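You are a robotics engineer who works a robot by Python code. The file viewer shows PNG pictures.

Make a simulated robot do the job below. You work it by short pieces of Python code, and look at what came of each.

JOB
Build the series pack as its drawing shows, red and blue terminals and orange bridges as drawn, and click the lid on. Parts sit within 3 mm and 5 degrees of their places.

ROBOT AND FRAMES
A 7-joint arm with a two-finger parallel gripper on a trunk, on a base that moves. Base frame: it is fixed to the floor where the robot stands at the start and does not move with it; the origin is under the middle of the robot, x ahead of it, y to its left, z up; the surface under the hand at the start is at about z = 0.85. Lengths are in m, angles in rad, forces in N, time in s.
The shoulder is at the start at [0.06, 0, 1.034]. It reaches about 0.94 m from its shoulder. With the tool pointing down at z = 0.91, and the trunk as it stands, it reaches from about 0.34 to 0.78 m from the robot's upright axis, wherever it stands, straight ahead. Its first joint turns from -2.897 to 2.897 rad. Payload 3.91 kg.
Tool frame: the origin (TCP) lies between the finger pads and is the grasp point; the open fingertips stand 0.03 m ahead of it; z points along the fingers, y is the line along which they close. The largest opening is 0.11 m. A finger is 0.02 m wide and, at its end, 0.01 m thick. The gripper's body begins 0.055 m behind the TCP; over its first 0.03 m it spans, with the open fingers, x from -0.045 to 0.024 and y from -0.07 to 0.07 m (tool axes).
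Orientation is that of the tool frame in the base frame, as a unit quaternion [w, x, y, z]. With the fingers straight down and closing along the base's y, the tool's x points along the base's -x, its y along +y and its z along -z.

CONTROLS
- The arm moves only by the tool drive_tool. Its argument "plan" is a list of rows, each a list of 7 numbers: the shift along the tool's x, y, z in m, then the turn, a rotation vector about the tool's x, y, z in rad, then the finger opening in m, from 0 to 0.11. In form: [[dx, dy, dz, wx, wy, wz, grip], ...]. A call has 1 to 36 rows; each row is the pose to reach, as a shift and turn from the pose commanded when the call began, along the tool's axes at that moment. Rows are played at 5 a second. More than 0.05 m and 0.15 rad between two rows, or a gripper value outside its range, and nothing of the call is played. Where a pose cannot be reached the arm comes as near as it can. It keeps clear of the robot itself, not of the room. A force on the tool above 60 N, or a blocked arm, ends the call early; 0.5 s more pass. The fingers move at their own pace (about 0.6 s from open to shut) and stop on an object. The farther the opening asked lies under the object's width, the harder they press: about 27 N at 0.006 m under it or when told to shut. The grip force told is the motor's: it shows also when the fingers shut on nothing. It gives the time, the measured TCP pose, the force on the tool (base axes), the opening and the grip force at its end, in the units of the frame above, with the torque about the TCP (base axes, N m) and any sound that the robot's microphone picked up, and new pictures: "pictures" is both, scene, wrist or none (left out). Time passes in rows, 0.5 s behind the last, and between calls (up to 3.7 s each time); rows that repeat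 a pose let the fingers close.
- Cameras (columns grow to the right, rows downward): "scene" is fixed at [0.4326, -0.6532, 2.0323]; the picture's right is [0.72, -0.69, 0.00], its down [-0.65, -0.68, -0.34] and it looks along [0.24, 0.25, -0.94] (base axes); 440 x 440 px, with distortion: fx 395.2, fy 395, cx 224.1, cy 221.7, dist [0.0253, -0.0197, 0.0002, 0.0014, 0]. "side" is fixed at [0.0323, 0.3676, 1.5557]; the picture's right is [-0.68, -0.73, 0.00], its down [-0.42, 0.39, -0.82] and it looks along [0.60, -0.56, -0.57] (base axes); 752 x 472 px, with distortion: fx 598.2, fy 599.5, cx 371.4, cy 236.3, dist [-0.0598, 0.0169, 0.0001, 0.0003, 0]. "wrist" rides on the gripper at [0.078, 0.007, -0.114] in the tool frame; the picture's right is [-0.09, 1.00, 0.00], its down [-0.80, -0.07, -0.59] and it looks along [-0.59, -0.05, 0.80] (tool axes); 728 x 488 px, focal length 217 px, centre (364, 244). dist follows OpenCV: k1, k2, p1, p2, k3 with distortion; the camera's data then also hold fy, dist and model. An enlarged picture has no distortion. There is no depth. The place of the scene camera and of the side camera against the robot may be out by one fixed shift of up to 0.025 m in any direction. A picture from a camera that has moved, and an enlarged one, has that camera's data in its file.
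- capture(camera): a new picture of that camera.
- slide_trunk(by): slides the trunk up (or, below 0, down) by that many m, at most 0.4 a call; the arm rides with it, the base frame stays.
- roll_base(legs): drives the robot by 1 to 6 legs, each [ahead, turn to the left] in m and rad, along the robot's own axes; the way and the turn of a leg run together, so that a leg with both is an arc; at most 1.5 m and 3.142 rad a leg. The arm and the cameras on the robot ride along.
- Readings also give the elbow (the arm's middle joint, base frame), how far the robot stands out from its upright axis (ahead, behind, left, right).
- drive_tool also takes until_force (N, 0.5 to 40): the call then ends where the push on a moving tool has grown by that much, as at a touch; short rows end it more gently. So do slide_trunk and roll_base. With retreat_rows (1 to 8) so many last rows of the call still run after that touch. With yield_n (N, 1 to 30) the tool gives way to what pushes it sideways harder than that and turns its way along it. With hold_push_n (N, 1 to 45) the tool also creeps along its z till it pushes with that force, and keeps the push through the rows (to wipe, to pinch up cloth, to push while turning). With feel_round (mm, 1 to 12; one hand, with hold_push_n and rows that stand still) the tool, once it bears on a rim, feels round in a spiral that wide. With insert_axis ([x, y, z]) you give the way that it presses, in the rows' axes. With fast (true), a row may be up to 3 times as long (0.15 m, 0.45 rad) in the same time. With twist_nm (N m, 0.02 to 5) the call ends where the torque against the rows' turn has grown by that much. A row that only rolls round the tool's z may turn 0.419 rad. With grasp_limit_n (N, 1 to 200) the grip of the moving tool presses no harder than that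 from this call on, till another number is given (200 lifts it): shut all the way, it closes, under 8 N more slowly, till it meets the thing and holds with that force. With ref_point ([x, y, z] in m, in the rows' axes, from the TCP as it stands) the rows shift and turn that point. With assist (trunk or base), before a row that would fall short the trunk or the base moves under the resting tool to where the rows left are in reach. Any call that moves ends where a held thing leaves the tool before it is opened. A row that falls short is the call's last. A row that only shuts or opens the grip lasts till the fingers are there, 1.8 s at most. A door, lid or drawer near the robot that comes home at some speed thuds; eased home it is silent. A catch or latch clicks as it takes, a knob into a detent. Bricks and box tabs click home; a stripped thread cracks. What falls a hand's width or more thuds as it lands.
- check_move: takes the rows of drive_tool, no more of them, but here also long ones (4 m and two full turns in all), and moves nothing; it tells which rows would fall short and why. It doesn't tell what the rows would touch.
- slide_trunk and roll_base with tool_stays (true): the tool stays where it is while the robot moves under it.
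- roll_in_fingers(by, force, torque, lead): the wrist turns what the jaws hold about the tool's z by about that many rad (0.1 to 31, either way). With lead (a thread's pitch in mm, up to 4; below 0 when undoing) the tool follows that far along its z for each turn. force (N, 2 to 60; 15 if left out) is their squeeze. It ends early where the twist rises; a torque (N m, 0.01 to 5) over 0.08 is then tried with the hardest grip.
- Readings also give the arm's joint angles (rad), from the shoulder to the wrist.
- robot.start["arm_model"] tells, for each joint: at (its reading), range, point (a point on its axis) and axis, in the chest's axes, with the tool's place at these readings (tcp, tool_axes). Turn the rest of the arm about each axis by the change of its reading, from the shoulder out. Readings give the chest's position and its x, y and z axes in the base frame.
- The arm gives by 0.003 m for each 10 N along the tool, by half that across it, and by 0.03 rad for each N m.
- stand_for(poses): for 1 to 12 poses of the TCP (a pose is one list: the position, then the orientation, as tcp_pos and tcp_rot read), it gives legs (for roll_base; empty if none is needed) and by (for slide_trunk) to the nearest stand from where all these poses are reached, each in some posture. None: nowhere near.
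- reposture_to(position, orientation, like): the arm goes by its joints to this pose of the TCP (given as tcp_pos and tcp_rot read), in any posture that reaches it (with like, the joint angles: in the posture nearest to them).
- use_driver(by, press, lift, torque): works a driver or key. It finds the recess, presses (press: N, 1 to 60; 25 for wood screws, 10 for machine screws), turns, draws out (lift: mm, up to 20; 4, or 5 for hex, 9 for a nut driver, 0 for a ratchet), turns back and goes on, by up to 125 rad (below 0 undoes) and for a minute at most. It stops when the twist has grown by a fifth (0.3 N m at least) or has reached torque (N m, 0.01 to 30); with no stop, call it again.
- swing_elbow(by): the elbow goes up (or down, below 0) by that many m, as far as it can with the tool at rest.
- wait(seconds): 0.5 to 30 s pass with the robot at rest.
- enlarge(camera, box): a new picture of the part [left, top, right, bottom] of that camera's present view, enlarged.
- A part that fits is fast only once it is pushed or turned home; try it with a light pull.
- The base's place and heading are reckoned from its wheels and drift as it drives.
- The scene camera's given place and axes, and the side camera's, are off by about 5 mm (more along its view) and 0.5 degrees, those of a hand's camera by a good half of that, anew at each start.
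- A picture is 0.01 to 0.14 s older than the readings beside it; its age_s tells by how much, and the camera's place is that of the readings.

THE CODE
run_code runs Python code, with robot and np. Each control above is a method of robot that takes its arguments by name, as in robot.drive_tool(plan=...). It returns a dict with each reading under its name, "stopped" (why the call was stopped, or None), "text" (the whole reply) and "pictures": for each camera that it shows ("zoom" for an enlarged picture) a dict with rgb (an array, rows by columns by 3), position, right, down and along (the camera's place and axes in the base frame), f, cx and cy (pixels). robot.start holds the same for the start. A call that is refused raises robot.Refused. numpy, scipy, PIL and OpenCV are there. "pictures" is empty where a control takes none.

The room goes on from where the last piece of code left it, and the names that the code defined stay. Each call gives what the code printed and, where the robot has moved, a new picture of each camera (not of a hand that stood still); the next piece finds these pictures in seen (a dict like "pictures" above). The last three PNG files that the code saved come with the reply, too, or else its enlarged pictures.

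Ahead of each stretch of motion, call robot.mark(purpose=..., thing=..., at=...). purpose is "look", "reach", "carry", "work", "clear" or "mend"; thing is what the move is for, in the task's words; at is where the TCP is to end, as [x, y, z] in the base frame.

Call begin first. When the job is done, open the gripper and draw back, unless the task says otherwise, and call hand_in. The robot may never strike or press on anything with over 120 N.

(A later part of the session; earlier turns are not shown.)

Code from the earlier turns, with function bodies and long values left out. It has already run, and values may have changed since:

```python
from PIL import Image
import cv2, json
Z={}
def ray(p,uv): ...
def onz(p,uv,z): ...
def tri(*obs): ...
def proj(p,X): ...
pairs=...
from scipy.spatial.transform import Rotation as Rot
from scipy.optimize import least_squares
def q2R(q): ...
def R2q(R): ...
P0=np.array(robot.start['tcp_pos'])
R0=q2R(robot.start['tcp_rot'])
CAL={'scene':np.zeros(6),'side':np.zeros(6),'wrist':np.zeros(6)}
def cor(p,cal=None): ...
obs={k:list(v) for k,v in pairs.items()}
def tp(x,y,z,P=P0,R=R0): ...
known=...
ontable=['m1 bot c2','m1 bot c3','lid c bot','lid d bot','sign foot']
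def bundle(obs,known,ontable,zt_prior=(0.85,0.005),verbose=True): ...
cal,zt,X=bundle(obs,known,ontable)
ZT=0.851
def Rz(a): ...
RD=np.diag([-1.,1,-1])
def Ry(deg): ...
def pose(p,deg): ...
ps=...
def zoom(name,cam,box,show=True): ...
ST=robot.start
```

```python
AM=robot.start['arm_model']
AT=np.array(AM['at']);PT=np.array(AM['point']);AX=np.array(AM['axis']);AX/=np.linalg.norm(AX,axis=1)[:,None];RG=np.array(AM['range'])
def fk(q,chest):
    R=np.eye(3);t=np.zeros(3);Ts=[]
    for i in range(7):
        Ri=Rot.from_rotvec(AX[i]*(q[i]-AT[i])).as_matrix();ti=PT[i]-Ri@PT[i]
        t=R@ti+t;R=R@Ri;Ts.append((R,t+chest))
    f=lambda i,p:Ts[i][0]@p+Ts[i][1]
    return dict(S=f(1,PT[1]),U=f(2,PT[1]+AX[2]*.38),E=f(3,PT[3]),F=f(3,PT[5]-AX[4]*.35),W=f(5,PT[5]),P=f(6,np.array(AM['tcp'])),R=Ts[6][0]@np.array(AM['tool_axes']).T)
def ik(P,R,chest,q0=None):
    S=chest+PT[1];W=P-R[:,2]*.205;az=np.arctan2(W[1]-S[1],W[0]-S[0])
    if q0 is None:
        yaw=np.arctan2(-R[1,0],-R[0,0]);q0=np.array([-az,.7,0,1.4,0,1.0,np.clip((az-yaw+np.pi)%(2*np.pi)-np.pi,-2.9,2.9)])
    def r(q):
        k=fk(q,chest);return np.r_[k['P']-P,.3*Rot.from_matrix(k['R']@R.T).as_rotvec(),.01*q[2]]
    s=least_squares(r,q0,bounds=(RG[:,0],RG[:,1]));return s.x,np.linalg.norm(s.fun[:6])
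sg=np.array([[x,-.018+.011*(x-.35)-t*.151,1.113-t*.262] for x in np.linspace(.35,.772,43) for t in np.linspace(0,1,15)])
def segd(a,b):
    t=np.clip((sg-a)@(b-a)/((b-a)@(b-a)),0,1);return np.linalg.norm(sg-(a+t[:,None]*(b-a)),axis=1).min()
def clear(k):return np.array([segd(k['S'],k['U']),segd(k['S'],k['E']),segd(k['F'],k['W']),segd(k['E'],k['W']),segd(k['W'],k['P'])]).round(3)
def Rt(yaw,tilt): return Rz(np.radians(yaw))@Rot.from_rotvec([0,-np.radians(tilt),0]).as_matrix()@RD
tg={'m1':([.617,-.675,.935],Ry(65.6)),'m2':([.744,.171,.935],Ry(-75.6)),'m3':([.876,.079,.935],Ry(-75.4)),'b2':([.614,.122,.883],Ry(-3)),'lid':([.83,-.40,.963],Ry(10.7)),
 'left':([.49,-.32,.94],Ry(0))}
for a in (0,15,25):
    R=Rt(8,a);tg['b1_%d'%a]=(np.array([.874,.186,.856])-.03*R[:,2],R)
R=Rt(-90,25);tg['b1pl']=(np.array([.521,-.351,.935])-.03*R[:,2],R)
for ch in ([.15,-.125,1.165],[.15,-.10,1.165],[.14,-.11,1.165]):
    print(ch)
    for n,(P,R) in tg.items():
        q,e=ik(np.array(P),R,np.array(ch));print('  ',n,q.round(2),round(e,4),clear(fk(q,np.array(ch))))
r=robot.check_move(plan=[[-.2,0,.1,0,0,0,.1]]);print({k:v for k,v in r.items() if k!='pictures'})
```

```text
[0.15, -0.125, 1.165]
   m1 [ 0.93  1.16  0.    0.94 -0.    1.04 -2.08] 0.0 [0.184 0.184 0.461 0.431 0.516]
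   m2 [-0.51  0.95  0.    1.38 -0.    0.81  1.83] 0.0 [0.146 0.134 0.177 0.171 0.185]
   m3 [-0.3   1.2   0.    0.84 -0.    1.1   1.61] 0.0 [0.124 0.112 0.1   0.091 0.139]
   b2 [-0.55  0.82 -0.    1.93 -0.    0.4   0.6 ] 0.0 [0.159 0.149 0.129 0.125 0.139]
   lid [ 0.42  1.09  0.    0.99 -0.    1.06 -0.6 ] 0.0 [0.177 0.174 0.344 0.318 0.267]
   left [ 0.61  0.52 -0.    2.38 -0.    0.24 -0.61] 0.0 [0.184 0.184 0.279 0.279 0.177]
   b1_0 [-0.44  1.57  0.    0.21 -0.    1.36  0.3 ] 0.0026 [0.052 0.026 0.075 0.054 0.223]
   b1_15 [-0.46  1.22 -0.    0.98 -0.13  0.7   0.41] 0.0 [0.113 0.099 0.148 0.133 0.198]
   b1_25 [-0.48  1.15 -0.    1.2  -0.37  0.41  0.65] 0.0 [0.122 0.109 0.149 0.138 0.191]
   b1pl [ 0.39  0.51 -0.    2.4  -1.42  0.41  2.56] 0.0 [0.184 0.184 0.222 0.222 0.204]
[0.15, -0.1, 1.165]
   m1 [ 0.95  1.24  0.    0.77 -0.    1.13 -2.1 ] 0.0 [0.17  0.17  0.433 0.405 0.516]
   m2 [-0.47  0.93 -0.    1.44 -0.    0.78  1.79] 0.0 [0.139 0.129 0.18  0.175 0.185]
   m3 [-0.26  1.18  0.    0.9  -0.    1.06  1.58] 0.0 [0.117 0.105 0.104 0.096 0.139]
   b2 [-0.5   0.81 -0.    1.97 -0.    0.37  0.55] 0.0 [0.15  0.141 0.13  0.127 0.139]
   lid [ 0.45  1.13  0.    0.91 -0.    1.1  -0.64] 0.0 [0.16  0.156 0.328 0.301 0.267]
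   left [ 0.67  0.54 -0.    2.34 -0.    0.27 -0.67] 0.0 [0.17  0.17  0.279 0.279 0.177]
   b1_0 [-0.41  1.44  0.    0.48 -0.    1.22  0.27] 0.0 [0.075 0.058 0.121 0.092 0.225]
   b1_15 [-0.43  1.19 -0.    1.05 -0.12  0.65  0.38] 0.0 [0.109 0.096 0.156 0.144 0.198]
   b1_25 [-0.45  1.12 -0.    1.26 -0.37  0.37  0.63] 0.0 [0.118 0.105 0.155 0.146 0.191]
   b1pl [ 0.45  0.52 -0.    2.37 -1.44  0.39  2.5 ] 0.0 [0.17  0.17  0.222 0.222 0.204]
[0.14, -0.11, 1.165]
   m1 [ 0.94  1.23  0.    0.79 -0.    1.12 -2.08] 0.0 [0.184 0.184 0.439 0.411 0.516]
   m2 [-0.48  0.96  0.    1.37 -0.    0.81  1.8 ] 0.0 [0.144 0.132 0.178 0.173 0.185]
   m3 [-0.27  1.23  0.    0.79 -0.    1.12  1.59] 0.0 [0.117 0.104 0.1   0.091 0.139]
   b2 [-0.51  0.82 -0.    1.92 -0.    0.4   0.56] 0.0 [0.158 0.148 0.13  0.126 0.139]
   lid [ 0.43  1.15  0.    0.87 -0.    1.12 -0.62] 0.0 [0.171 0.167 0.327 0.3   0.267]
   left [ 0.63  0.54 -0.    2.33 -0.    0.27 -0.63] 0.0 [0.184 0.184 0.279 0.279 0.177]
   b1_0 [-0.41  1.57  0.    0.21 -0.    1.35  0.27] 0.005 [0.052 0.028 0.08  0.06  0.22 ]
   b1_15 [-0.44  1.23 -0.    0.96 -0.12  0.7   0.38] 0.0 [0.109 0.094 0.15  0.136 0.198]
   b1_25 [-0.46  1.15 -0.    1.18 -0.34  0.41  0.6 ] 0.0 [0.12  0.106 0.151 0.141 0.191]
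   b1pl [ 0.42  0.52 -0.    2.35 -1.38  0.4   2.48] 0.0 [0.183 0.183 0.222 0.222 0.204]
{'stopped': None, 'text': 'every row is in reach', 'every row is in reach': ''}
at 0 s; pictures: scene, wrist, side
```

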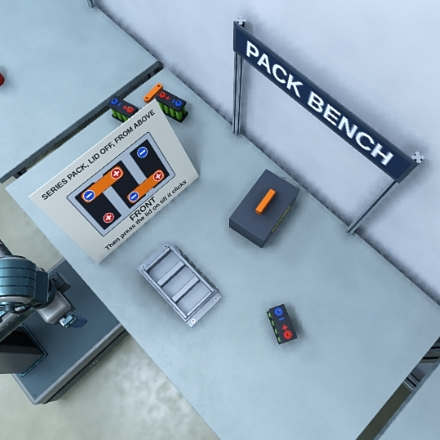

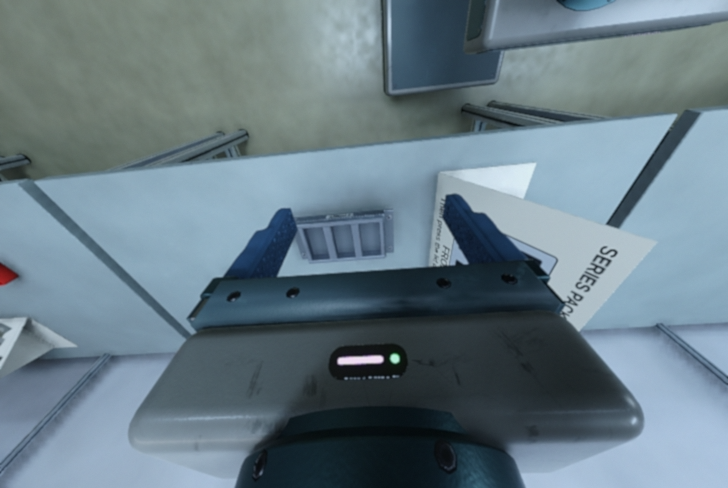

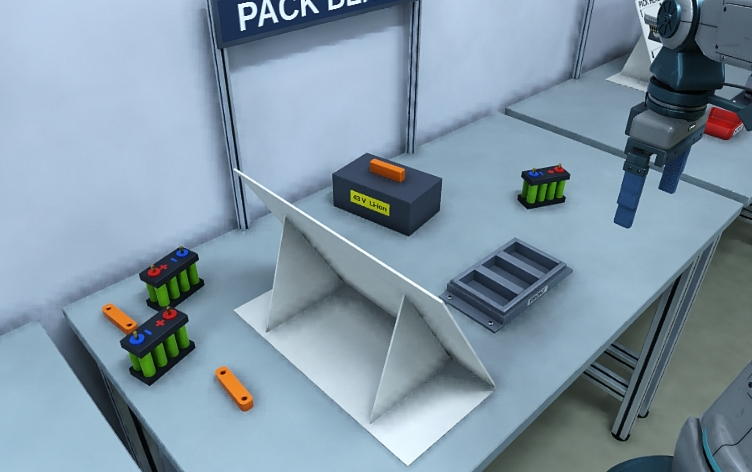

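```python
zoom('s_trayA','side',[438,256,563,335],show=False)
zoom('s_trayB','side',[455,230,580,309],show=False)
zoom('s_b2','side',[195,358,275,420],show=False)
zoom('s_b1','side',[85,288,165,350],show=False)
zoom('trayA','scene',[134,239,208,313],show=False)
zoom('trayB','scene',[152,256,226,330],show=False)
def crop(name,box,s,out,pts=None,lines=None,gamma=1.0):
    im=Z[name]['rgb'] if isinstance(name,str) else name
    x0,y0,x1,y1=[int(b) for b in box]
    im=(255*(im/255.)**gamma).astype(np.uint8)
    im=np.array(Image.fromarray(im).crop((x0,y0,x1,y1)).resize((int((x1-x0)*s),int((y1-y0)*s)),Image.BICUBIC))
    f=lambda p:(int(round(((p[0]-x0+.5)*s-.5)*16)),int(round(((p[1]-y0+.5)*s-.5)*16)))
    for p in (pts if pts is not None else []):cv2.circle(im,f(p),24,(255,255,0),-1,cv2.LINE_AA,4)
    for a,b in (lines if lines is not None else []):cv2.line(im,f(a),f(b),(255,255,0),1,cv2.LINE_AA,4)
    Image.fromarray(im).save(out)
crop('s_trayA',[0,0,752,472],2,'a.png',gamma=.8)
crop('s_b2',[176,36,576,436],2,'b.png')
crop('tray',[0,0,440,440],3,'c.png')
```

```text
at 0 s; pictures: a.png, b.png, c.png
```

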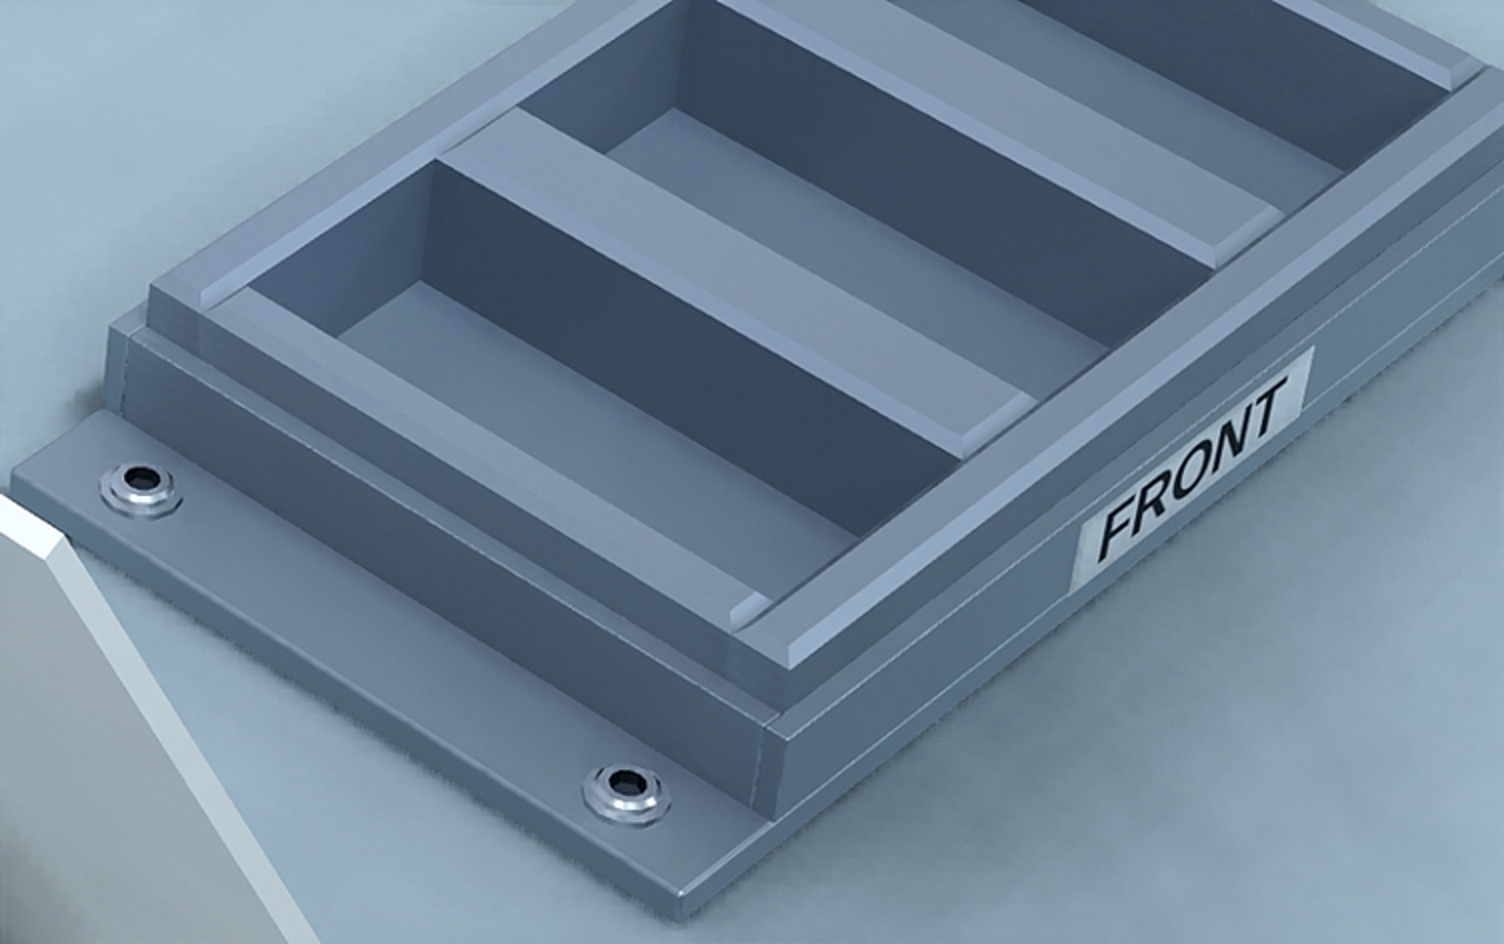

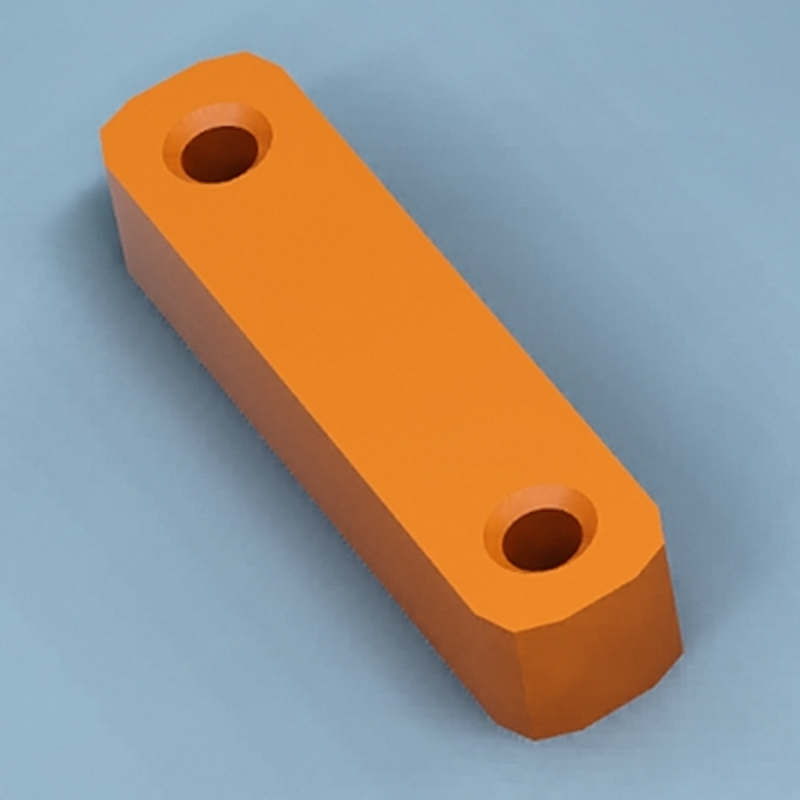

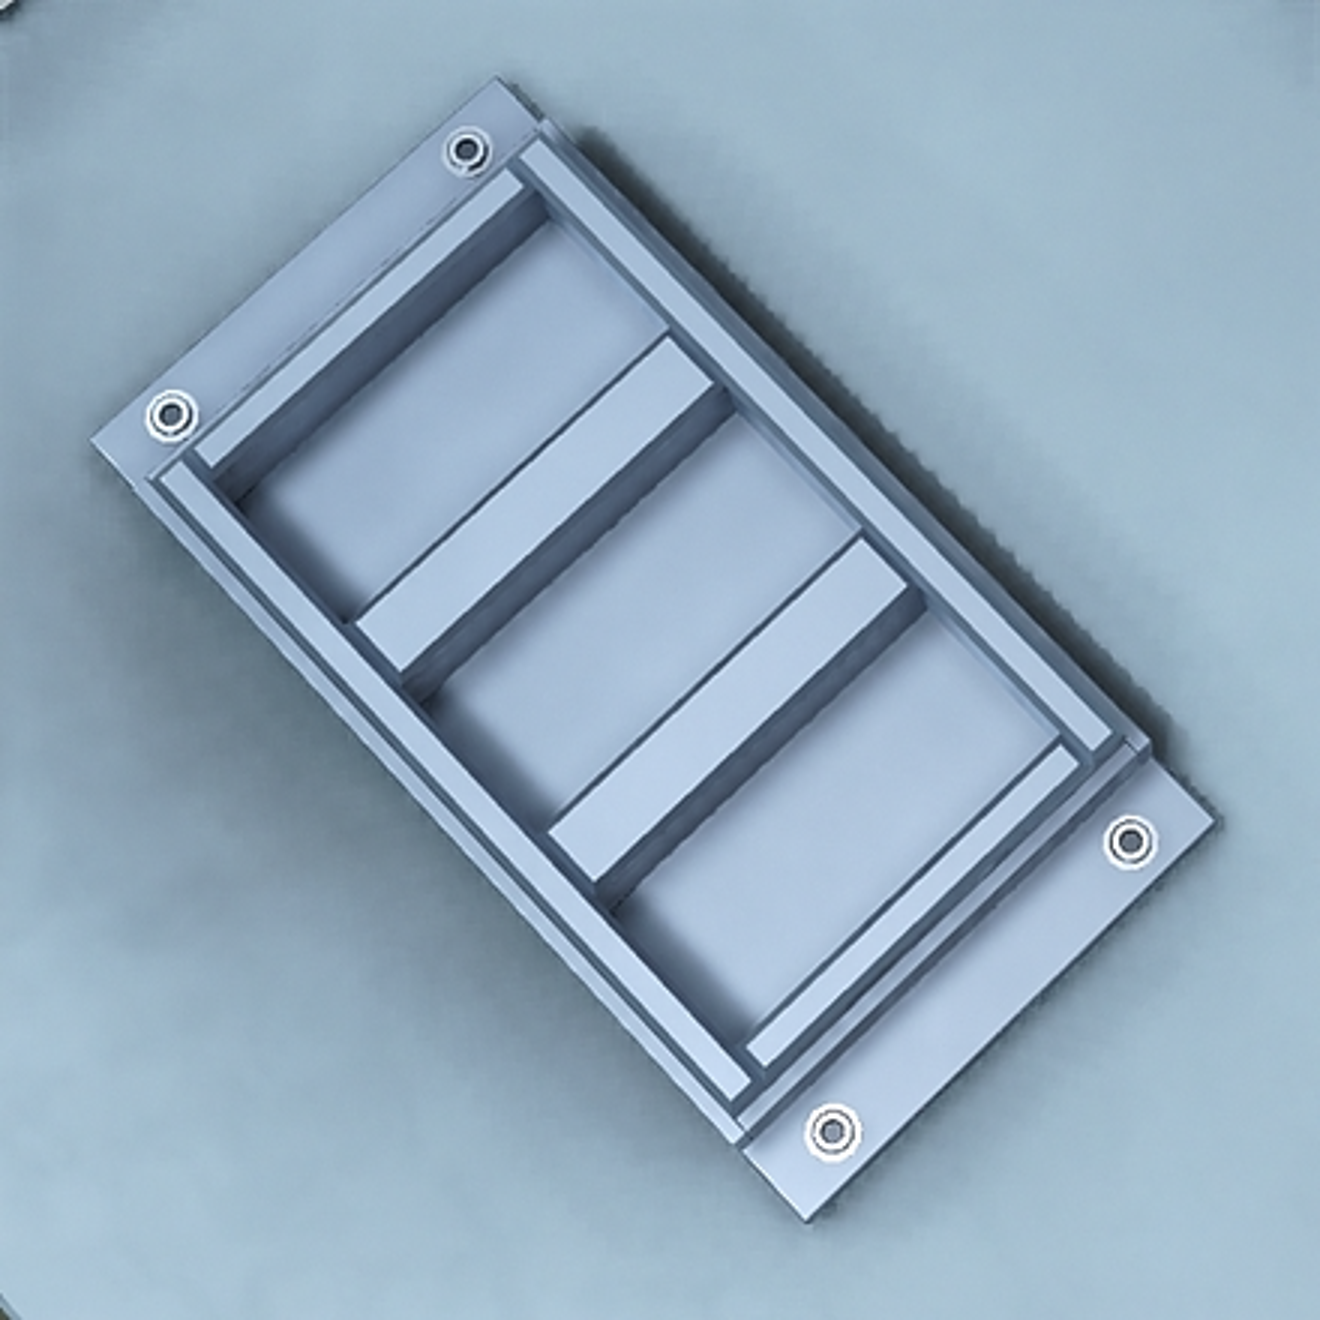

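```python
def un(uv,s,o=(0,0)):return ((uv[0]+.5)/s-.5+o[0],(uv[1]+.5)/s-.5+o[1])
tt={'d1 FL':((355,624),(961,436)),'d1 FR':((401,671),(1019,394)),'d2 FL':((548,832),(1214,247)),'d2 FR':((595,881),(1268,206)),'rimtop FL':((161,479),(787,645)),
    'screw1':((467,149),(142,478)),'screw2':((171,415),(627,781)),'rimtop BLin':((519,152),(201,289)),'e FR':((749,1047),(1451,69))}
for k,(a,b) in tt.items():
    obs[k]=[('tray',un(a,3)),('s_trayA',un(b,2))]+[o for o in obs.get(k,[]) if o[0].startswith('w_')]
    print(k,*tri(*[(cor(n),u) for n,u in obs[k]]))
sc=np.array([onz(cor('tray'),un(u,3),.858) for u in [(467,149),(171,415),(1131,841),(833,1131)]]);print(sc)
C=sc.mean(0);d=sc[0]+sc[1]-sc[2]-sc[3];ang=np.arctan2(d[1],d[0])-np.pi/2;print(C,np.degrees(ang))
L=lambda X:(Rz(-ang)@(X-np.r_[C[:2],ZT])*1000).round(1)
for u in [(355,624),(401,671),(548,832),(595,881),(669,337),(713,382),(862,539),(906,585),(161,479),(179,461),(519,152),(536,137),(1113,735),(1096,752),(750,1083),(732,1101),(749,1047),(766,1066),(1060,744),(1078,762)]:
    print(u,L(onz(cor('tray'),un(u,3),.881)))
for n,u,z in [('floor',(421,281),.855),('ledge',(785,739),.870),('pocketcorner',(436,159),.879),('rimcorner',(789,668),.879),('flange',(681,893),.855),('flangebot',(679,921),.851)]:
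    print(n,L(onz(cor('s_trayA'),un(u,2),z)),L(onz(cor('s_trayA'),un(u,2),z+.001)))
B=[onz(cor('s_b2'),un(u,2,(176,36)),.865) for u in [(217,142),(541,529),(163,150),(272,135),(107,166),(283,69),(476,613),(659,507),(181,154),(258,154),(665,545),(516,631)]]
print(np.array(B));print([round(1000*np.linalg.norm(B[i]-B[i+1]),1) for i in range(0,12,2)])
print([onz(cor('s_b2'),un(u,2,(176,36)),ZT) for u in [(683,652),(536,740)]])
def simbase(legs):
    x=np.array([.0015,-.001,0.]);out=[x.copy()]
    for d,t in legs:
        for i in range(40):
            x+=[d/40*np.cos(x[2]+t/80),d/40*np.sin(x[2]+t/80),t/40];out.append(x.copy())
    return np.array(out)
def boxd(x,pts,lo,hi):
    l=(pts-np.r_[x[:2],0])@Rz(x[2]);return np.linalg.norm(np.maximum(np.maximum(lo-l,l-hi),0),axis=1).min()
for legs in ([[0,-.98],[.12,0],[.035,.98],[.05,0]],[[0,-.95],[.105,0],[.07,.95],[.027,0]],[[0,-1.0],[.085,0],[.10,1.0],[.018,0]],[[0,-1.0],[.07,0],[.125,1.0]]):
    p=simbase(legs)
    print(p[-1],min(boxd(x,np.array([[.353,.191,.1]]),np.array([-.25,-.235,0]),np.array([.25,.235,.3])) for x in p),min(boxd(x,sg,np.array([-.1,-.17,.9]),np.array([.18,.17,1.08])) for x in p))
```

```text
d1 FL [ 0.4445 -0.3438  0.8817] [np.float64(0.2), np.float64(0.2)]
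d1 FR [ 0.445  -0.3586  0.881 ] [np.float64(0.1), np.float64(0.1)]
d2 FL [ 0.445  -0.4076  0.8817] [np.float64(0.1), np.float64(0.1)]
d2 FR [ 0.4454 -0.4225  0.8813] [np.float64(0.1), np.float64(0.1)]
rimtop FL [ 0.4345 -0.2891  0.8813] [np.float64(0.2), np.float64(0.2)]
screw1 [ 0.5353 -0.2713  0.8583] [np.float64(0.1), np.float64(0.4), np.float64(0.5)]
screw2 [ 0.4456 -0.272   0.8586] [np.float64(0.3), np.float64(0.3), np.float64(0.3)]
rimtop BLin [ 0.5411 -0.2879  0.8824] [np.float64(0.3), np.float64(0.3)]
e FR [ 0.4457 -0.472   0.8817] [np.float64(0.1), np.float64(0.1)]
[[ 0.5354 -0.2712  0.858 ]
 [ 0.4455 -0.272   0.858 ]
 [ 0.537  -0.4936  0.858 ]
 [ 0.4473 -0.4943  0.858 ]]
[ 0.4913 -0.3828  0.858 ] 0.43526922538707474
(355, 624) [-46.7  39.4  30. ]
(401, 671) [-46.2  24.5  30. ]
(548, 832) [-46.5 -24.4  30. ]
(595, 881) [-46.2 -39.4  30. ]
(669, 337) [46.4 39.2 30. ]
(713, 382) [46.5 24.7 30. ]
(862, 539) [ 46.2 -24.7  30. ]
(906, 585) [ 46.1 -39.1  30. ]
(161, 479) [-56.2  94.1  30. ]
(179, 461) [-50.7  94.4  30. ]
(519, 152) [50.9 95.1 30. ]
(536, 137) [56.1 95.  30. ]
(1113, 735) [ 55.9 -94.9  30. ]
(1096, 752) [ 50.7 -95.   30. ]
(750, 1083) [-51.  -94.4  30. ]
(732, 1101) [-56.3 -94.5  30. ]
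(749, 1047) [-46.1 -88.7  30. ]
(766, 1066) [-46.2 -94.2  30. ]
(1060, 744) [ 46.3 -88.2  30. ]
(1078, 762) [ 46.4 -93.8  30. ]
floor [48.8 40.6  4. ] [48.  41.7  5. ]
ledge [-60.9  98.9  19. ] [-61.5  99.9  20. ]
pocketcorner [48.7 40.8 28. ] [48.  41.8 29. ]
rimcorner [-57.6  95.5  28. ] [-58.2  96.5  29. ]
flange [-61.4 120.3   4. ] [-62.  121.3   5. ]
flangebot [-62.4 121.3   0. ] [-63.  122.2   1. ]
[[0.6476 0.1201 0.865 ]
 [0.5834 0.1231 0.865 ]
 [0.6503 0.1246 0.865 ]
 [0.6446 0.1155 0.865 ]
 [0.6523 0.1299 0.865 ]
 [0.6516 0.11   0.865 ]
 [0.579  0.1332 0.865 ]
 [0.578  0.1132 0.865 ]
 [0.6486 0.1236 0.865 ]
 [0.6434 0.1179 0.865 ]
 [0.5737 0.1154 0.865 ]
 [0.5746 0.1316 0.865 ]]
[np.float64(64.2), np.float64(10.8), np.float64(19.9), np.float64(20.0), np.float64(7.8), np.float64(16.2)]
[array([0.5725, 0.116 , 0.851 ]), array([0.5732, 0.1323, 0.851 ])]
[ 0.148  -0.1165 -0.    ] 0.057517931756414765 0.02199593217587889
[ 0.1495 -0.1172 -0.    ] 0.0574631372144578 0.0204859876336006
[ 0.1496 -0.1185  0.    ] 0.05743382234342698 0.020425014149781817
[ 0.1445 -0.1174  0.    ] 0.05743382234342698 0.025319918402605213
at 0 s; pictures: none, as the robot has not moved
```

```python
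def show(r):
    global ST
    ST=r;print(r['text'])
robot.mark(purpose='reach',thing='battery module',at=[0.415,-0.43,1.31])
show(robot.slide_trunk(by=0.13))
show(robot.roll_base(legs=[[0,-1.0],[.07,0],[.125,1.0]]))
```

```text
t: 2.1
tcp_pos: [0.2714, -0.3108, 1.311]
tcp_rot: [0.0, 0.001, 1.0, 0.0]
contact_force: [-0.5, -0.3, 0.4]
moment: [0.01, 0.0, 0.0]
finger_gap: 0.1101
finger_force: 0.0
joint angles: [-0.614, -0.297, -1.319, 1.796, -0.29, 1.426, -0.653]
elbow: [-0.0023, -0.0862, 1.5336]
trunk travel left (down, up): [-0.609, 0.001]
robot x, y, heading: [0.0015, -0.0009, -0.0]
stands out: [0.325, 0.25, 0.258, 0.381]
chest position: [-0.0004, 0.0006, 1.164]
chest axes: [[1.0, 0.0, 0.0], [0.0, 1.0, 0.0], [0.0, 0.0, 1.0]]
t: 8.4
tcp_pos: [0.4003, -0.4359, 1.31]
tcp_rot: [0.0, 0.013, 1.0, 0.0]
contact_force: [-0.1, -0.5, -0.5]
moment: [0.0, 0.02, -0.01]
finger_gap: 0.1101
finger_force: 0.0
joint angles: [-0.613, -0.295, -1.319, 1.796, -0.29, 1.428, -0.653]
elbow: [0.1364, -0.2081, 1.5315]
trunk travel left (down, up): [-0.609, 0.001]
robot x, y, heading: [0.1368, -0.1213, -0.028]
stands out: [0.325, 0.253, 0.258, 0.381]
chest position: [0.1383, -0.1194, 1.1636]
chest axes: [[0.9997, -0.0263, 0.0001], [0.0263, 0.9997, 0.0001], [-0.0001, -0.0001, 1.0]]
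at 8 s; pictures: scene, wrist, side
```

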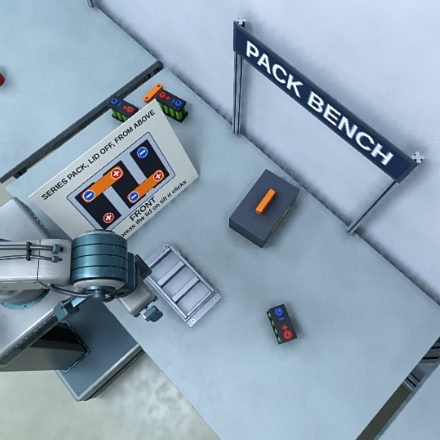

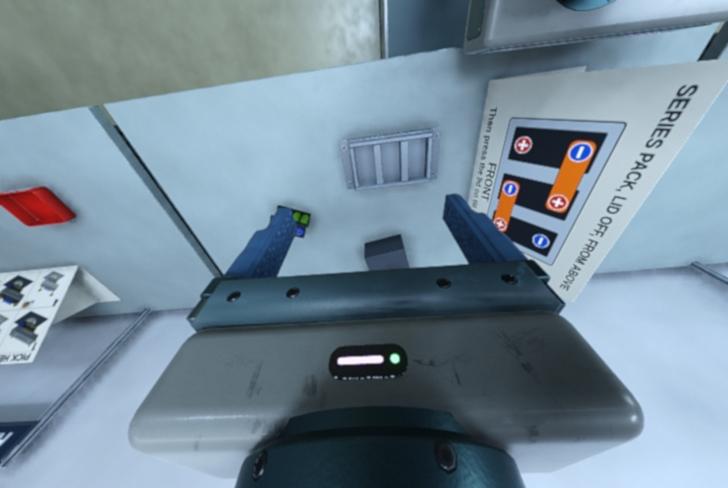

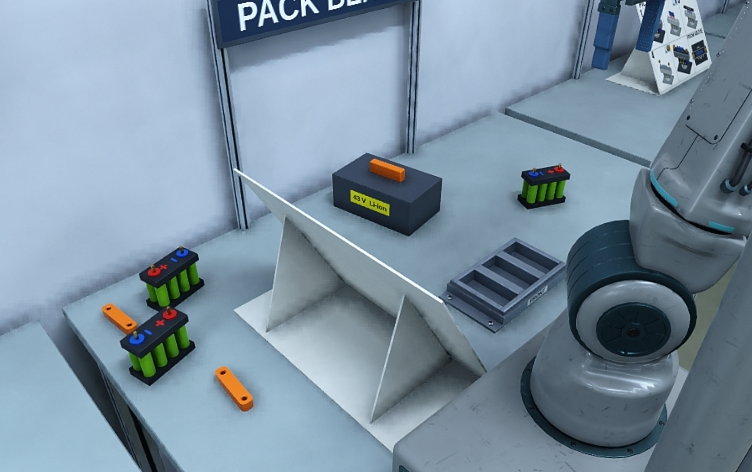

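```python
OLD=[n for n in Z if Z[n]['cam']=='wrist']
zoom('w1_tray','wrist',[329,118,451,200])
zoom('s1_grip','side',[565,0,690,79])
zoom('w1_sign','wrist',[460,50,728,310])
P1=np.array(ST['tcp_pos']);R1=q2R(ST['tcp_rot'])
print(ST['tcp_pos'],ST['tcp_rot'])
print(proj(cor('s1_grip'),[tp(sx*.0093,-.055,.03,P1,R1) for sx in (1,-1)]))
print(proj(cor('w1_tray'),sc))
print(proj(cor('w1_sign'),[X[k] for k in ['sign top near','sign top far','sign bot near']]))
```

```text
[0.4003, -0.4359, 1.31] [0.0, 0.013, 1.0, 0.0]
[[492.7697 314.4411]
 [422.878  296.9075]]
[[627.7946 335.7324]
 [643.0364 112.2653]
 [126.2639 395.4688]
 [ 91.2131 185.4731]]
[[760.586   16.9673]
 [436.2372 476.7922]
 [280.7093  61.1686]]
at 8 s; pictures: w1_tray.png, s1_grip.png, w1_sign.png
```

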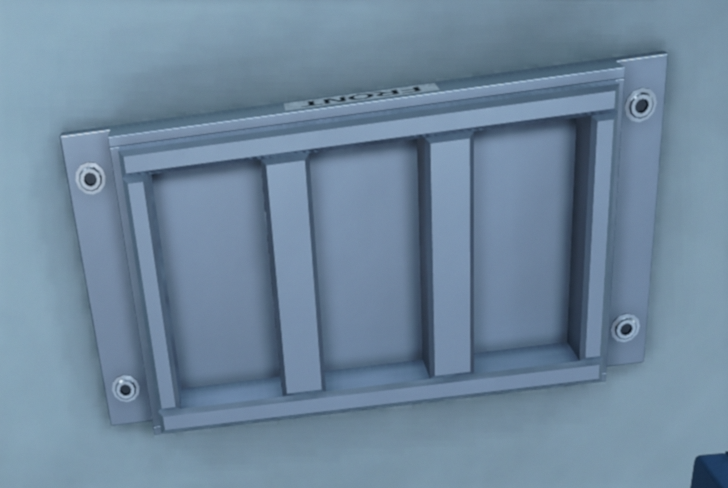

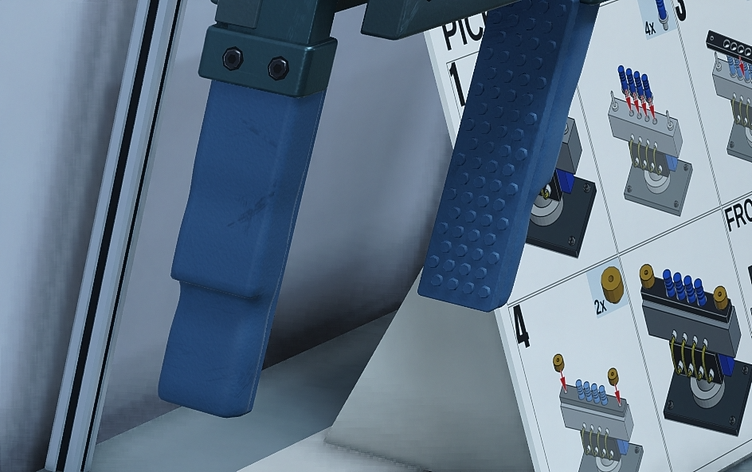

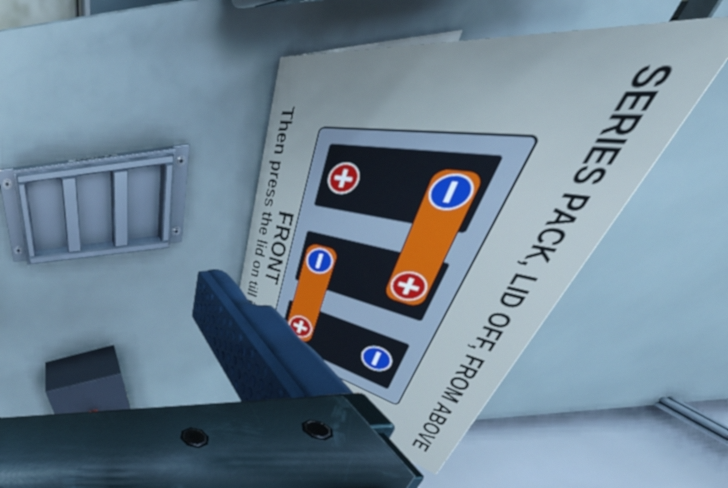

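```python
from scipy.interpolate import BSpline
obs['screw4']=[('tray',un((833,1131),3))];obs['screw3'][0]=('tray',un((1131,841),3))
for k,u in zip(['screw1','screw2','screw3','screw4'],[(626,328),(642,105),(125.5,389),(90.5,178.5)]):obs[k].append(('w1_tray',u))
obs['sign top far'].append(('w1_sign',(436,474)));obs['sign bot near'].append(('w1_sign',(280,57)))
known+=[('s1_grip',(488,311),tp(.0093,-.055,.03,P1,R1)),('s1_grip',(418,293),tp(-.0093,-.055,.03,P1,R1))]
OLDS=set(OLD+['s_grip2'])
def bundle(obs,known,ontable,zt_prior=(0.85,0.005),verbose=True,show_keys=None):
    names=list(obs)
    X0=np.array([tri(*[(cor(a),b) for a,b in obs[n]])[0] for n in names])
    # one small pose error for each robot pose
    pk=lambda a:tuple(Z[a]['P'])
    poses=sorted({pk(a) for n in names for a,b in obs[n] if Z[a]['cam']=='wrist'}|{pk(a) for a,b,_ in known if Z[a]['cam']!='wrist'});NP=len(poses)
    def unpack(x): return {'scene':x[0:6]+np.r_[x[18:21],0,0,0],'side':x[6:12]+np.r_[x[18:21],0,0,0],'wrist':x[12:18]},x[21],x[22:25],x[25:25+6*NP].reshape(-1,6),x[25+6*NP:].reshape(-1,3)
    def res(x,tags=None):
        cal,zt,od,pe,X=unpack(x);r=[]
        r+=list(x[0:3]/.005)+list(x[3:6]/.007)+list(x[6:9]/.005)+list(x[9:12]/.007)+list(x[12:15]/.003)+list(x[15:18]/.004)+list(x[18:21]/.014)
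        r.append((zt-zt_prior[0])/zt_prior[1]);r+=list(od/np.array([.004,.004,.01]))+list((pe/np.array([.0004]*3+[.0007]*3)).ravel())
        C={}
        def g(a):
            if a not in C:C[a]=cor(a,cal)
            return C[a]
        Ro=Rz(od[2])
        def tow(a,Xi,sgn):
            e=pe[poses.index(pk(a))]*sgn
            Xi=Xi+e[:3]+np.cross(e[3:],Xi-Z[a]['P'])
            if a in OLDS: Xi=Xi+sgn*(Ro@Xi+np.r_[od[:2],0]-Xi)
            return Xi
        for n,Xi in zip(names,X):
            for a,b in obs[n]:
                p=g(a);s=max(1.2,p['f']/np.linalg.norm(Xi-p['position'])*0.00025)
                e=(proj(p,tow(a,Xi,1) if Z[a]['cam']=='wrist' else Xi)[0]-b)/s;r+=list(e)
                if tags is not None and np.abs(e).max()>2.5:tags.append((n,a,e.round(1)))
            if n in ontable:r.append((Xi[2]-zt)/.0007)
        for a,b,Xi in known:
            p=g(a);s=p['f']/np.linalg.norm(Xi-p['position'])*0.0005
            e=(proj(p,Xi if Z[a]['cam']=='wrist' else tow(a,Xi,-1))[0]-b)/max(s,1.2);r+=list(e)
            if tags is not None and np.abs(e).max()>2:tags.append(('known',a,e.round(1)))
        return np.array(r)
    s=least_squares(res,np.r_[np.zeros(21),.85,np.zeros(3+6*NP),X0.ravel()],x_scale=0.001,max_nfev=12)
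    cal,zt,od,pe,X=unpack(s.x);tags=[];res(s.x,tags)
    sd=np.sqrt(np.diag(np.linalg.inv(s.jac.T@s.jac)))
    print('cost',round(s.cost,1),len(s.fun)-len(s.x),'zt',round(zt,4),sd[21].round(4),'odo',od,tags);print(cal,'wrist sd',sd[12:18]);print('pose err max',np.abs(pe).max(0))
    for n,Xi,e in zip(names,X,sd[25+6*NP:].reshape(-1,3)):
        if show_keys is None or any(n.startswith(k) for k in show_keys):print(n,Xi,(e*1000).round(1))
    return cal,zt,dict(zip(names,X))
cal,zt,X=bundle(obs,known,ontable,show_keys=['m1','screw']);CAL.update(cal)

CMD={'P':P1.copy(),'R':Ry(np.degrees(-.027)),'g':.11}
def sync():
    CMD['P']=np.array(ST['tcp_pos'],float)
def path(pts,R=None,g=None,v=.044,w=.135,rspan=(0,1),gspan=(0,.8),ramp=2.0):
    """smooth rows from the commanded pose via control points to the last one"""
    cp=np.array([CMD['P']]+[np.array(p,float) for p in pts]);k=min(2,len(cp)-1)
    kn=np.r_[[0]*k,np.linspace(0,1,len(cp)-k+1),[1]*k];c=BSpline(kn,cp,k)(np.linspace(0,1,801))
    s=np.r_[0,np.cumsum(np.linalg.norm(np.diff(c,axis=0),axis=1))];f=s/s[-1] if s[-1]>1e-6 else np.linspace(0,1,801)
    R=CMD['R'] if R is None else R;g=CMD['g'] if g is None else g
    rv=Rot.from_matrix(CMD['R'].T@R).as_rotvec()
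    fr=np.clip((f-rspan[0])/(rspan[1]-rspan[0]),0,1);fg=np.clip((f-gspan[0])/(gspan[1]-gspan[0]),0,1)
    m=np.r_[0,np.cumsum(np.maximum(np.diff(s)/v,np.diff(fr)*np.linalg.norm(rv)/w)+1e-9)]
    n=1
    while True:
        i=np.arange(n)+.5;sp=np.minimum(1,np.minimum(i,n-i)/ramp) if ramp else np.ones(n)
        if sp.sum()>=m[-1]:break
        n+=1
    mm=np.cumsum(sp)/sp.sum()*m[-1];out=[]
    for x in mm:
        out.append((np.array([np.interp(x,m,c[:,j]) for j in range(3)]),CMD['R']@Rot.from_rotvec(rv*np.interp(x,m,fr)).as_matrix(),CMD['g']+(g-CMD['g'])*np.interp(x,m,fg)))
    return out
def rows(ps):return [[float(x) for x in np.r_[CMD['R'].T@(P-CMD['P']),Rot.from_matrix(CMD['R'].T@R).as_rotvec(),np.clip(g,0,.11)]] for P,R,g in ps]
def brief(r):
    global ST
    ST=r
    skip=('elbow','robot x','stands out','chest axes','trunk travel')
    print(' | '.join(l for l in r['text'].split('\n') if not l.startswith(skip)))
    print('   meas-cmd mm',((np.array(r['tcp_pos'])-CMD['P'])*1000).round(1),'deg',np.degrees(Rot.from_matrix(q2R(r['tcp_rot'])@CMD['R'].T).as_rotvec()).round(2),'stopped:',r['stopped'])
def go(ps,check=True,**kw):
    pl=rows(ps)
    if check:
        c=robot.check_move(plan=pl)['text']
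        if c!='every row is in reach':print(c);raise RuntimeError('not in reach')
    r=robot.drive_tool(plan=pl,**kw)
    CMD['P'],CMD['R'],CMD['g']=ps[-1]
    brief(r)
    if r['stopped']:sync()
    return r
c1=(X['m1 blue tip']+X['m1 red tip'])/2;d=X['m1 blue tip']-X['m1 red tip'];y1=np.degrees(np.arctan2(d[1],d[0]));print(c1,y1)
ps=path([[c1[0]-.01,c1[1]+.01,1.15],[c1[0],c1[1],1.005]],Ry(y1),.075,rspan=(0,.85));print(len(ps))
robot.mark(purpose='reach',thing='battery module',at=[float(c1[0]),float(c1[1]),.935])
r=go(ps)
```

```text
cost 21.0 81 zt 0.8521 0.0022 odo [ 0.0025  0.0016 -0.0028] []
{'scene': array([ 0.002 ,  0.0085, -0.0146,  0.0031,  0.0071, -0.0008]), 'side': array([ 0.0061,  0.0067, -0.0095, -0.0009,  0.0027,  0.0045]), 'wrist': array([-0.001 , -0.0037,  0.0033, -0.0019, -0.0043,  0.0026])} wrist sd [0.0005 0.0006 0.0006 0.0026 0.0025 0.0027]
pose err max [0.     0.     0.0002 0.0001 0.0004 0.0001]
m1 blue tip [ 0.6277 -0.6447  0.9405] [1.7 1.7 1.9]
m1 red tip [ 0.6014 -0.7029  0.9408] [1.7 1.9 1.9]
m1 top c1 [ 0.6533 -0.6391  0.9234] [1.8 1.8 2. ]
m1 top c2 [ 0.6143 -0.6214  0.9238] [1.6 1.7 1.9]
m1 top c3 [ 0.5754 -0.7082  0.9238] [1.7 1.9 2. ]
m1 bot c2 [ 0.6144 -0.6211  0.8523] [1.7 1.7 2.2]
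m1 bot c3 [ 0.5752 -0.7088  0.8522] [1.7 1.9 2.2]
screw1 [ 0.5323 -0.2714  0.8596] [1.4 1.4 2. ]
screw2 [ 0.443  -0.2721  0.86  ] [1.3 1.4 1.9]
screw3 [ 0.5338 -0.4927  0.8596] [1.4 1.4 2.4]
screw4 [ 0.4449 -0.4932  0.858 ] [1.4 1.4 4.1]
[ 0.6146 -0.6738  0.9407] 65.65396272961623
13
t: 11.4 | tcp_pos: [0.6143, -0.6748, 1.004] | tcp_rot: [0.0, -0.542, 0.841, 0.001] | contact_force: [0.0, 0.5, 0.2] | moment: [-0.01, -0.01, 0.0] | finger_gap: 0.075 | finger_force: 0.0 | joint angles: [-1.874, -1.302, -2.046, 0.864, -1.052, 1.408, -1.684] | joints allow a turn about the tool's z of: [4.712, -1.396] | chest position: [0.1384, -0.1195, 1.1636]
   meas-cmd mm [-0.3 -1.  -1. ] deg [ 0.1   0.06 -0.05] stopped: None
at 11 s; pictures: scene, wrist, side
```

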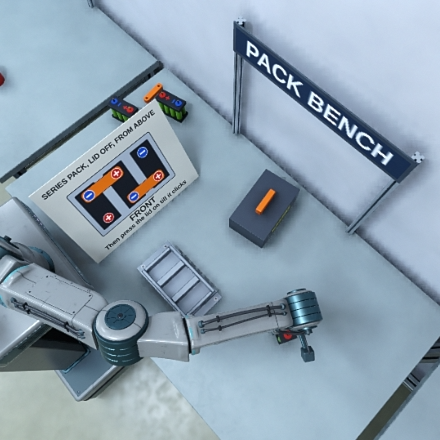

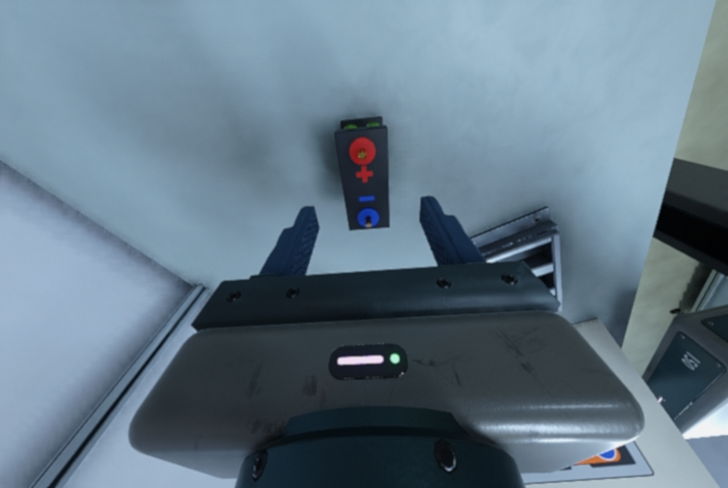

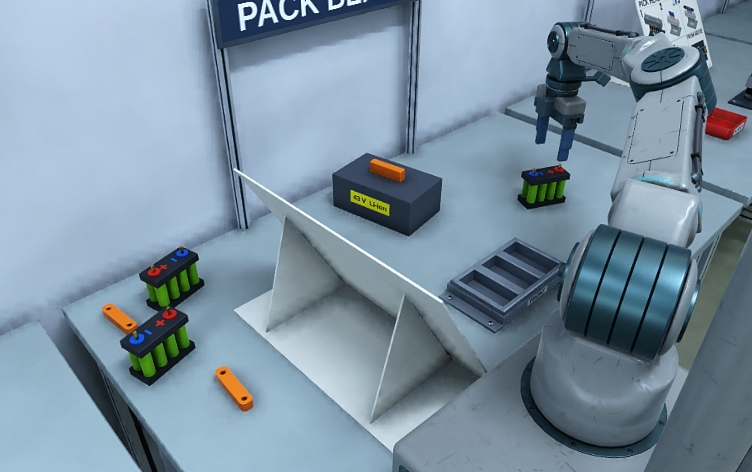

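```python
zoom('w2_m1','wrist',[280,105,480,240])
zoom('s2_grip','side',[490,125,615,215])
zoom('w2_tray','wrist',[460,190,582,272])
P2=np.array(ST['tcp_pos']);R2=q2R(ST['tcp_rot'])
print(proj(cor('s2_grip'),[tp(sx*.0093,sy*.0375,.03,P2,R2) for sy in(-1,1) for sx in (1,-1)]))
print(proj(cor('w2_m1'),[tp(sx*.0093,sy*.0375,.03,P2,R2) for sy in(-1,1) for sx in (1,-1)]))
for k in X:
    if k.startswith('m1'):print(k,proj(cor('w2_m1'),X[k]))
for k in ['screw3','screw4','flange FR']:print(k,proj(cor('w2_tray'),X[k]))
```

```text
[[332.3591  99.4661]
 [293.1939 105.5839]
 [434.4381 178.8644]
 [393.8092 185.5862]]
[[130.6302 358.6352]
 [150.2961 438.3791]
 [514.1601 326.3111]
 [508.0605 410.2221]]
m1 blue tip [[331.174  435.2402]]
m1 red tip [[309.5193 181.1024]]
m1 top c1 [[261.9182 455.3376]]
m1 top c2 [[408.8713 444.8987]]
m1 top c3 [[401.6214  75.1819]]
m1 bot c2 [[387.7617 338.7036]]
m1 bot c3 [[376.3614  32.5072]]
screw3 [[ 84.2138 331.1696]]
screw4 [[475.2829 172.3941]]
flange FR [[550.8298 101.8701]]
at 11 s; pictures: w2_m1.png, s2_grip.png, w2_tray.png
```

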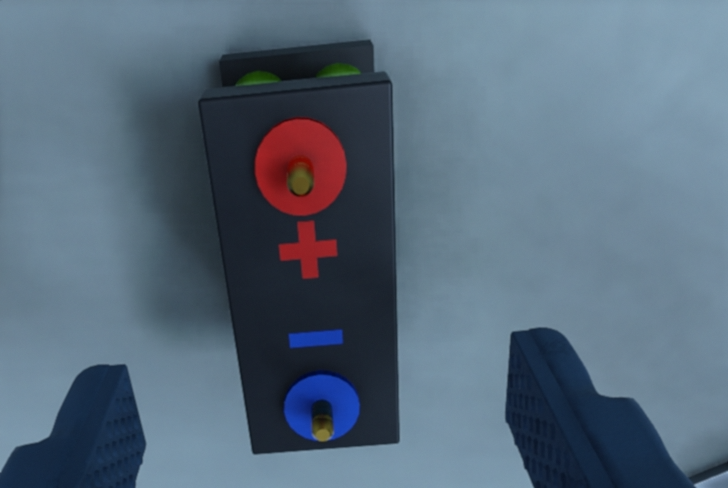

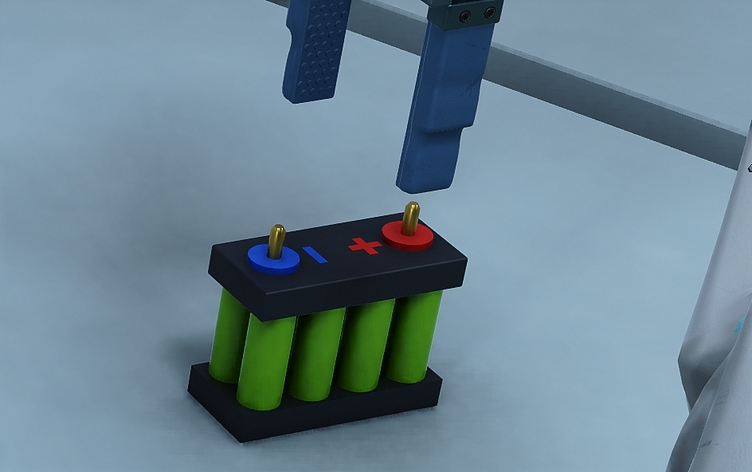

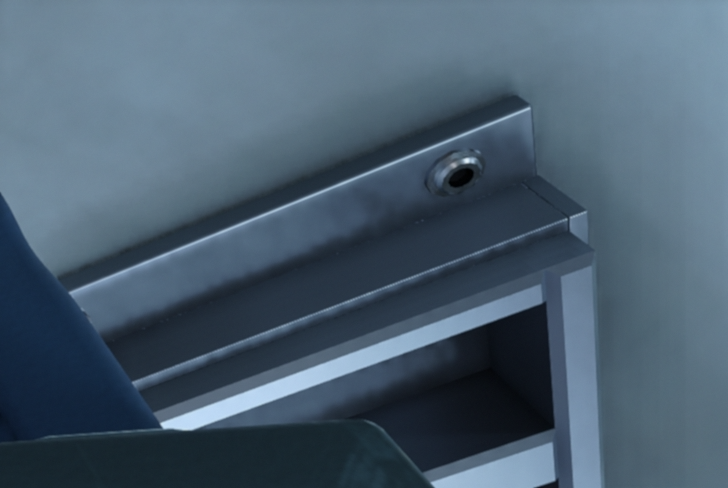

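```python
for n in ['wrist0','w_fl','w_fr','w_tray','w1_tray','w1_sign','w2_m1','w2_tray']:
    w=Z[n];print(n,w['R'].T@(w['position']-w['P']),w['R'].T@w['right'],w['R'].T@w['along'],w['f'],w['cx'],w['cy'])
print(seen['wrist']['position'],r['pictures'].keys(),Z['w2_m1']['position'])
c=robot.capture(camera='wrist');print(c.keys(),c['text'])
```

```text
wrist0 [ 0.0778  0.0072 -0.1143] [-0.0862  0.9963 -0.0008] [-0.5926 -0.0506  0.8039] 216.9 364.0 244.0
w_fl [ 0.0778  0.0072 -0.1143] [-0.0862  0.9963 -0.0008] [-0.5926 -0.0506  0.8039] 1058.3 749.5 263.5
w_fr [ 0.0778  0.0072 -0.1143] [-0.0862  0.9963 -0.0008] [-0.5926 -0.0506  0.8039] 1058.3 -153.3 312.3
w_tray [ 0.0778  0.0072 -0.1143] [-0.0862  0.9963 -0.0008] [-0.5926 -0.0506  0.8039] 962.1 448.3 283.9
w1_tray [ 0.0776  0.0064 -0.1133] [-0.0877  0.9962  0.0006] [-0.5912 -0.0525  0.8049] 1290.7 209.3 749.9
w1_sign [ 0.0776  0.0064 -0.1133] [-0.0877  0.9962  0.0006] [-0.5912 -0.0525  0.8049] 407.1 44.8 364.1
w2_m1 [ 0.0768  0.0068 -0.1144] [-0.0878  0.9961  0.001 ] [-0.5925 -0.0529  0.8038] 784.0 306.2 502.5
w2_tray [ 0.0768  0.0068 -0.1144] [-0.0878  0.9961  0.001 ] [-0.5925 -0.0529  0.8038] 1290.7 -570.3 321.4
[ 0.5765 -0.7421  1.1183] dict_keys([]) [ 0.5765 -0.7421  1.1183]
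dict_keys(['stopped', 'text', 'taken', 'pictures']) taken
at 11 s; pictures: none, as the robot has not moved
```

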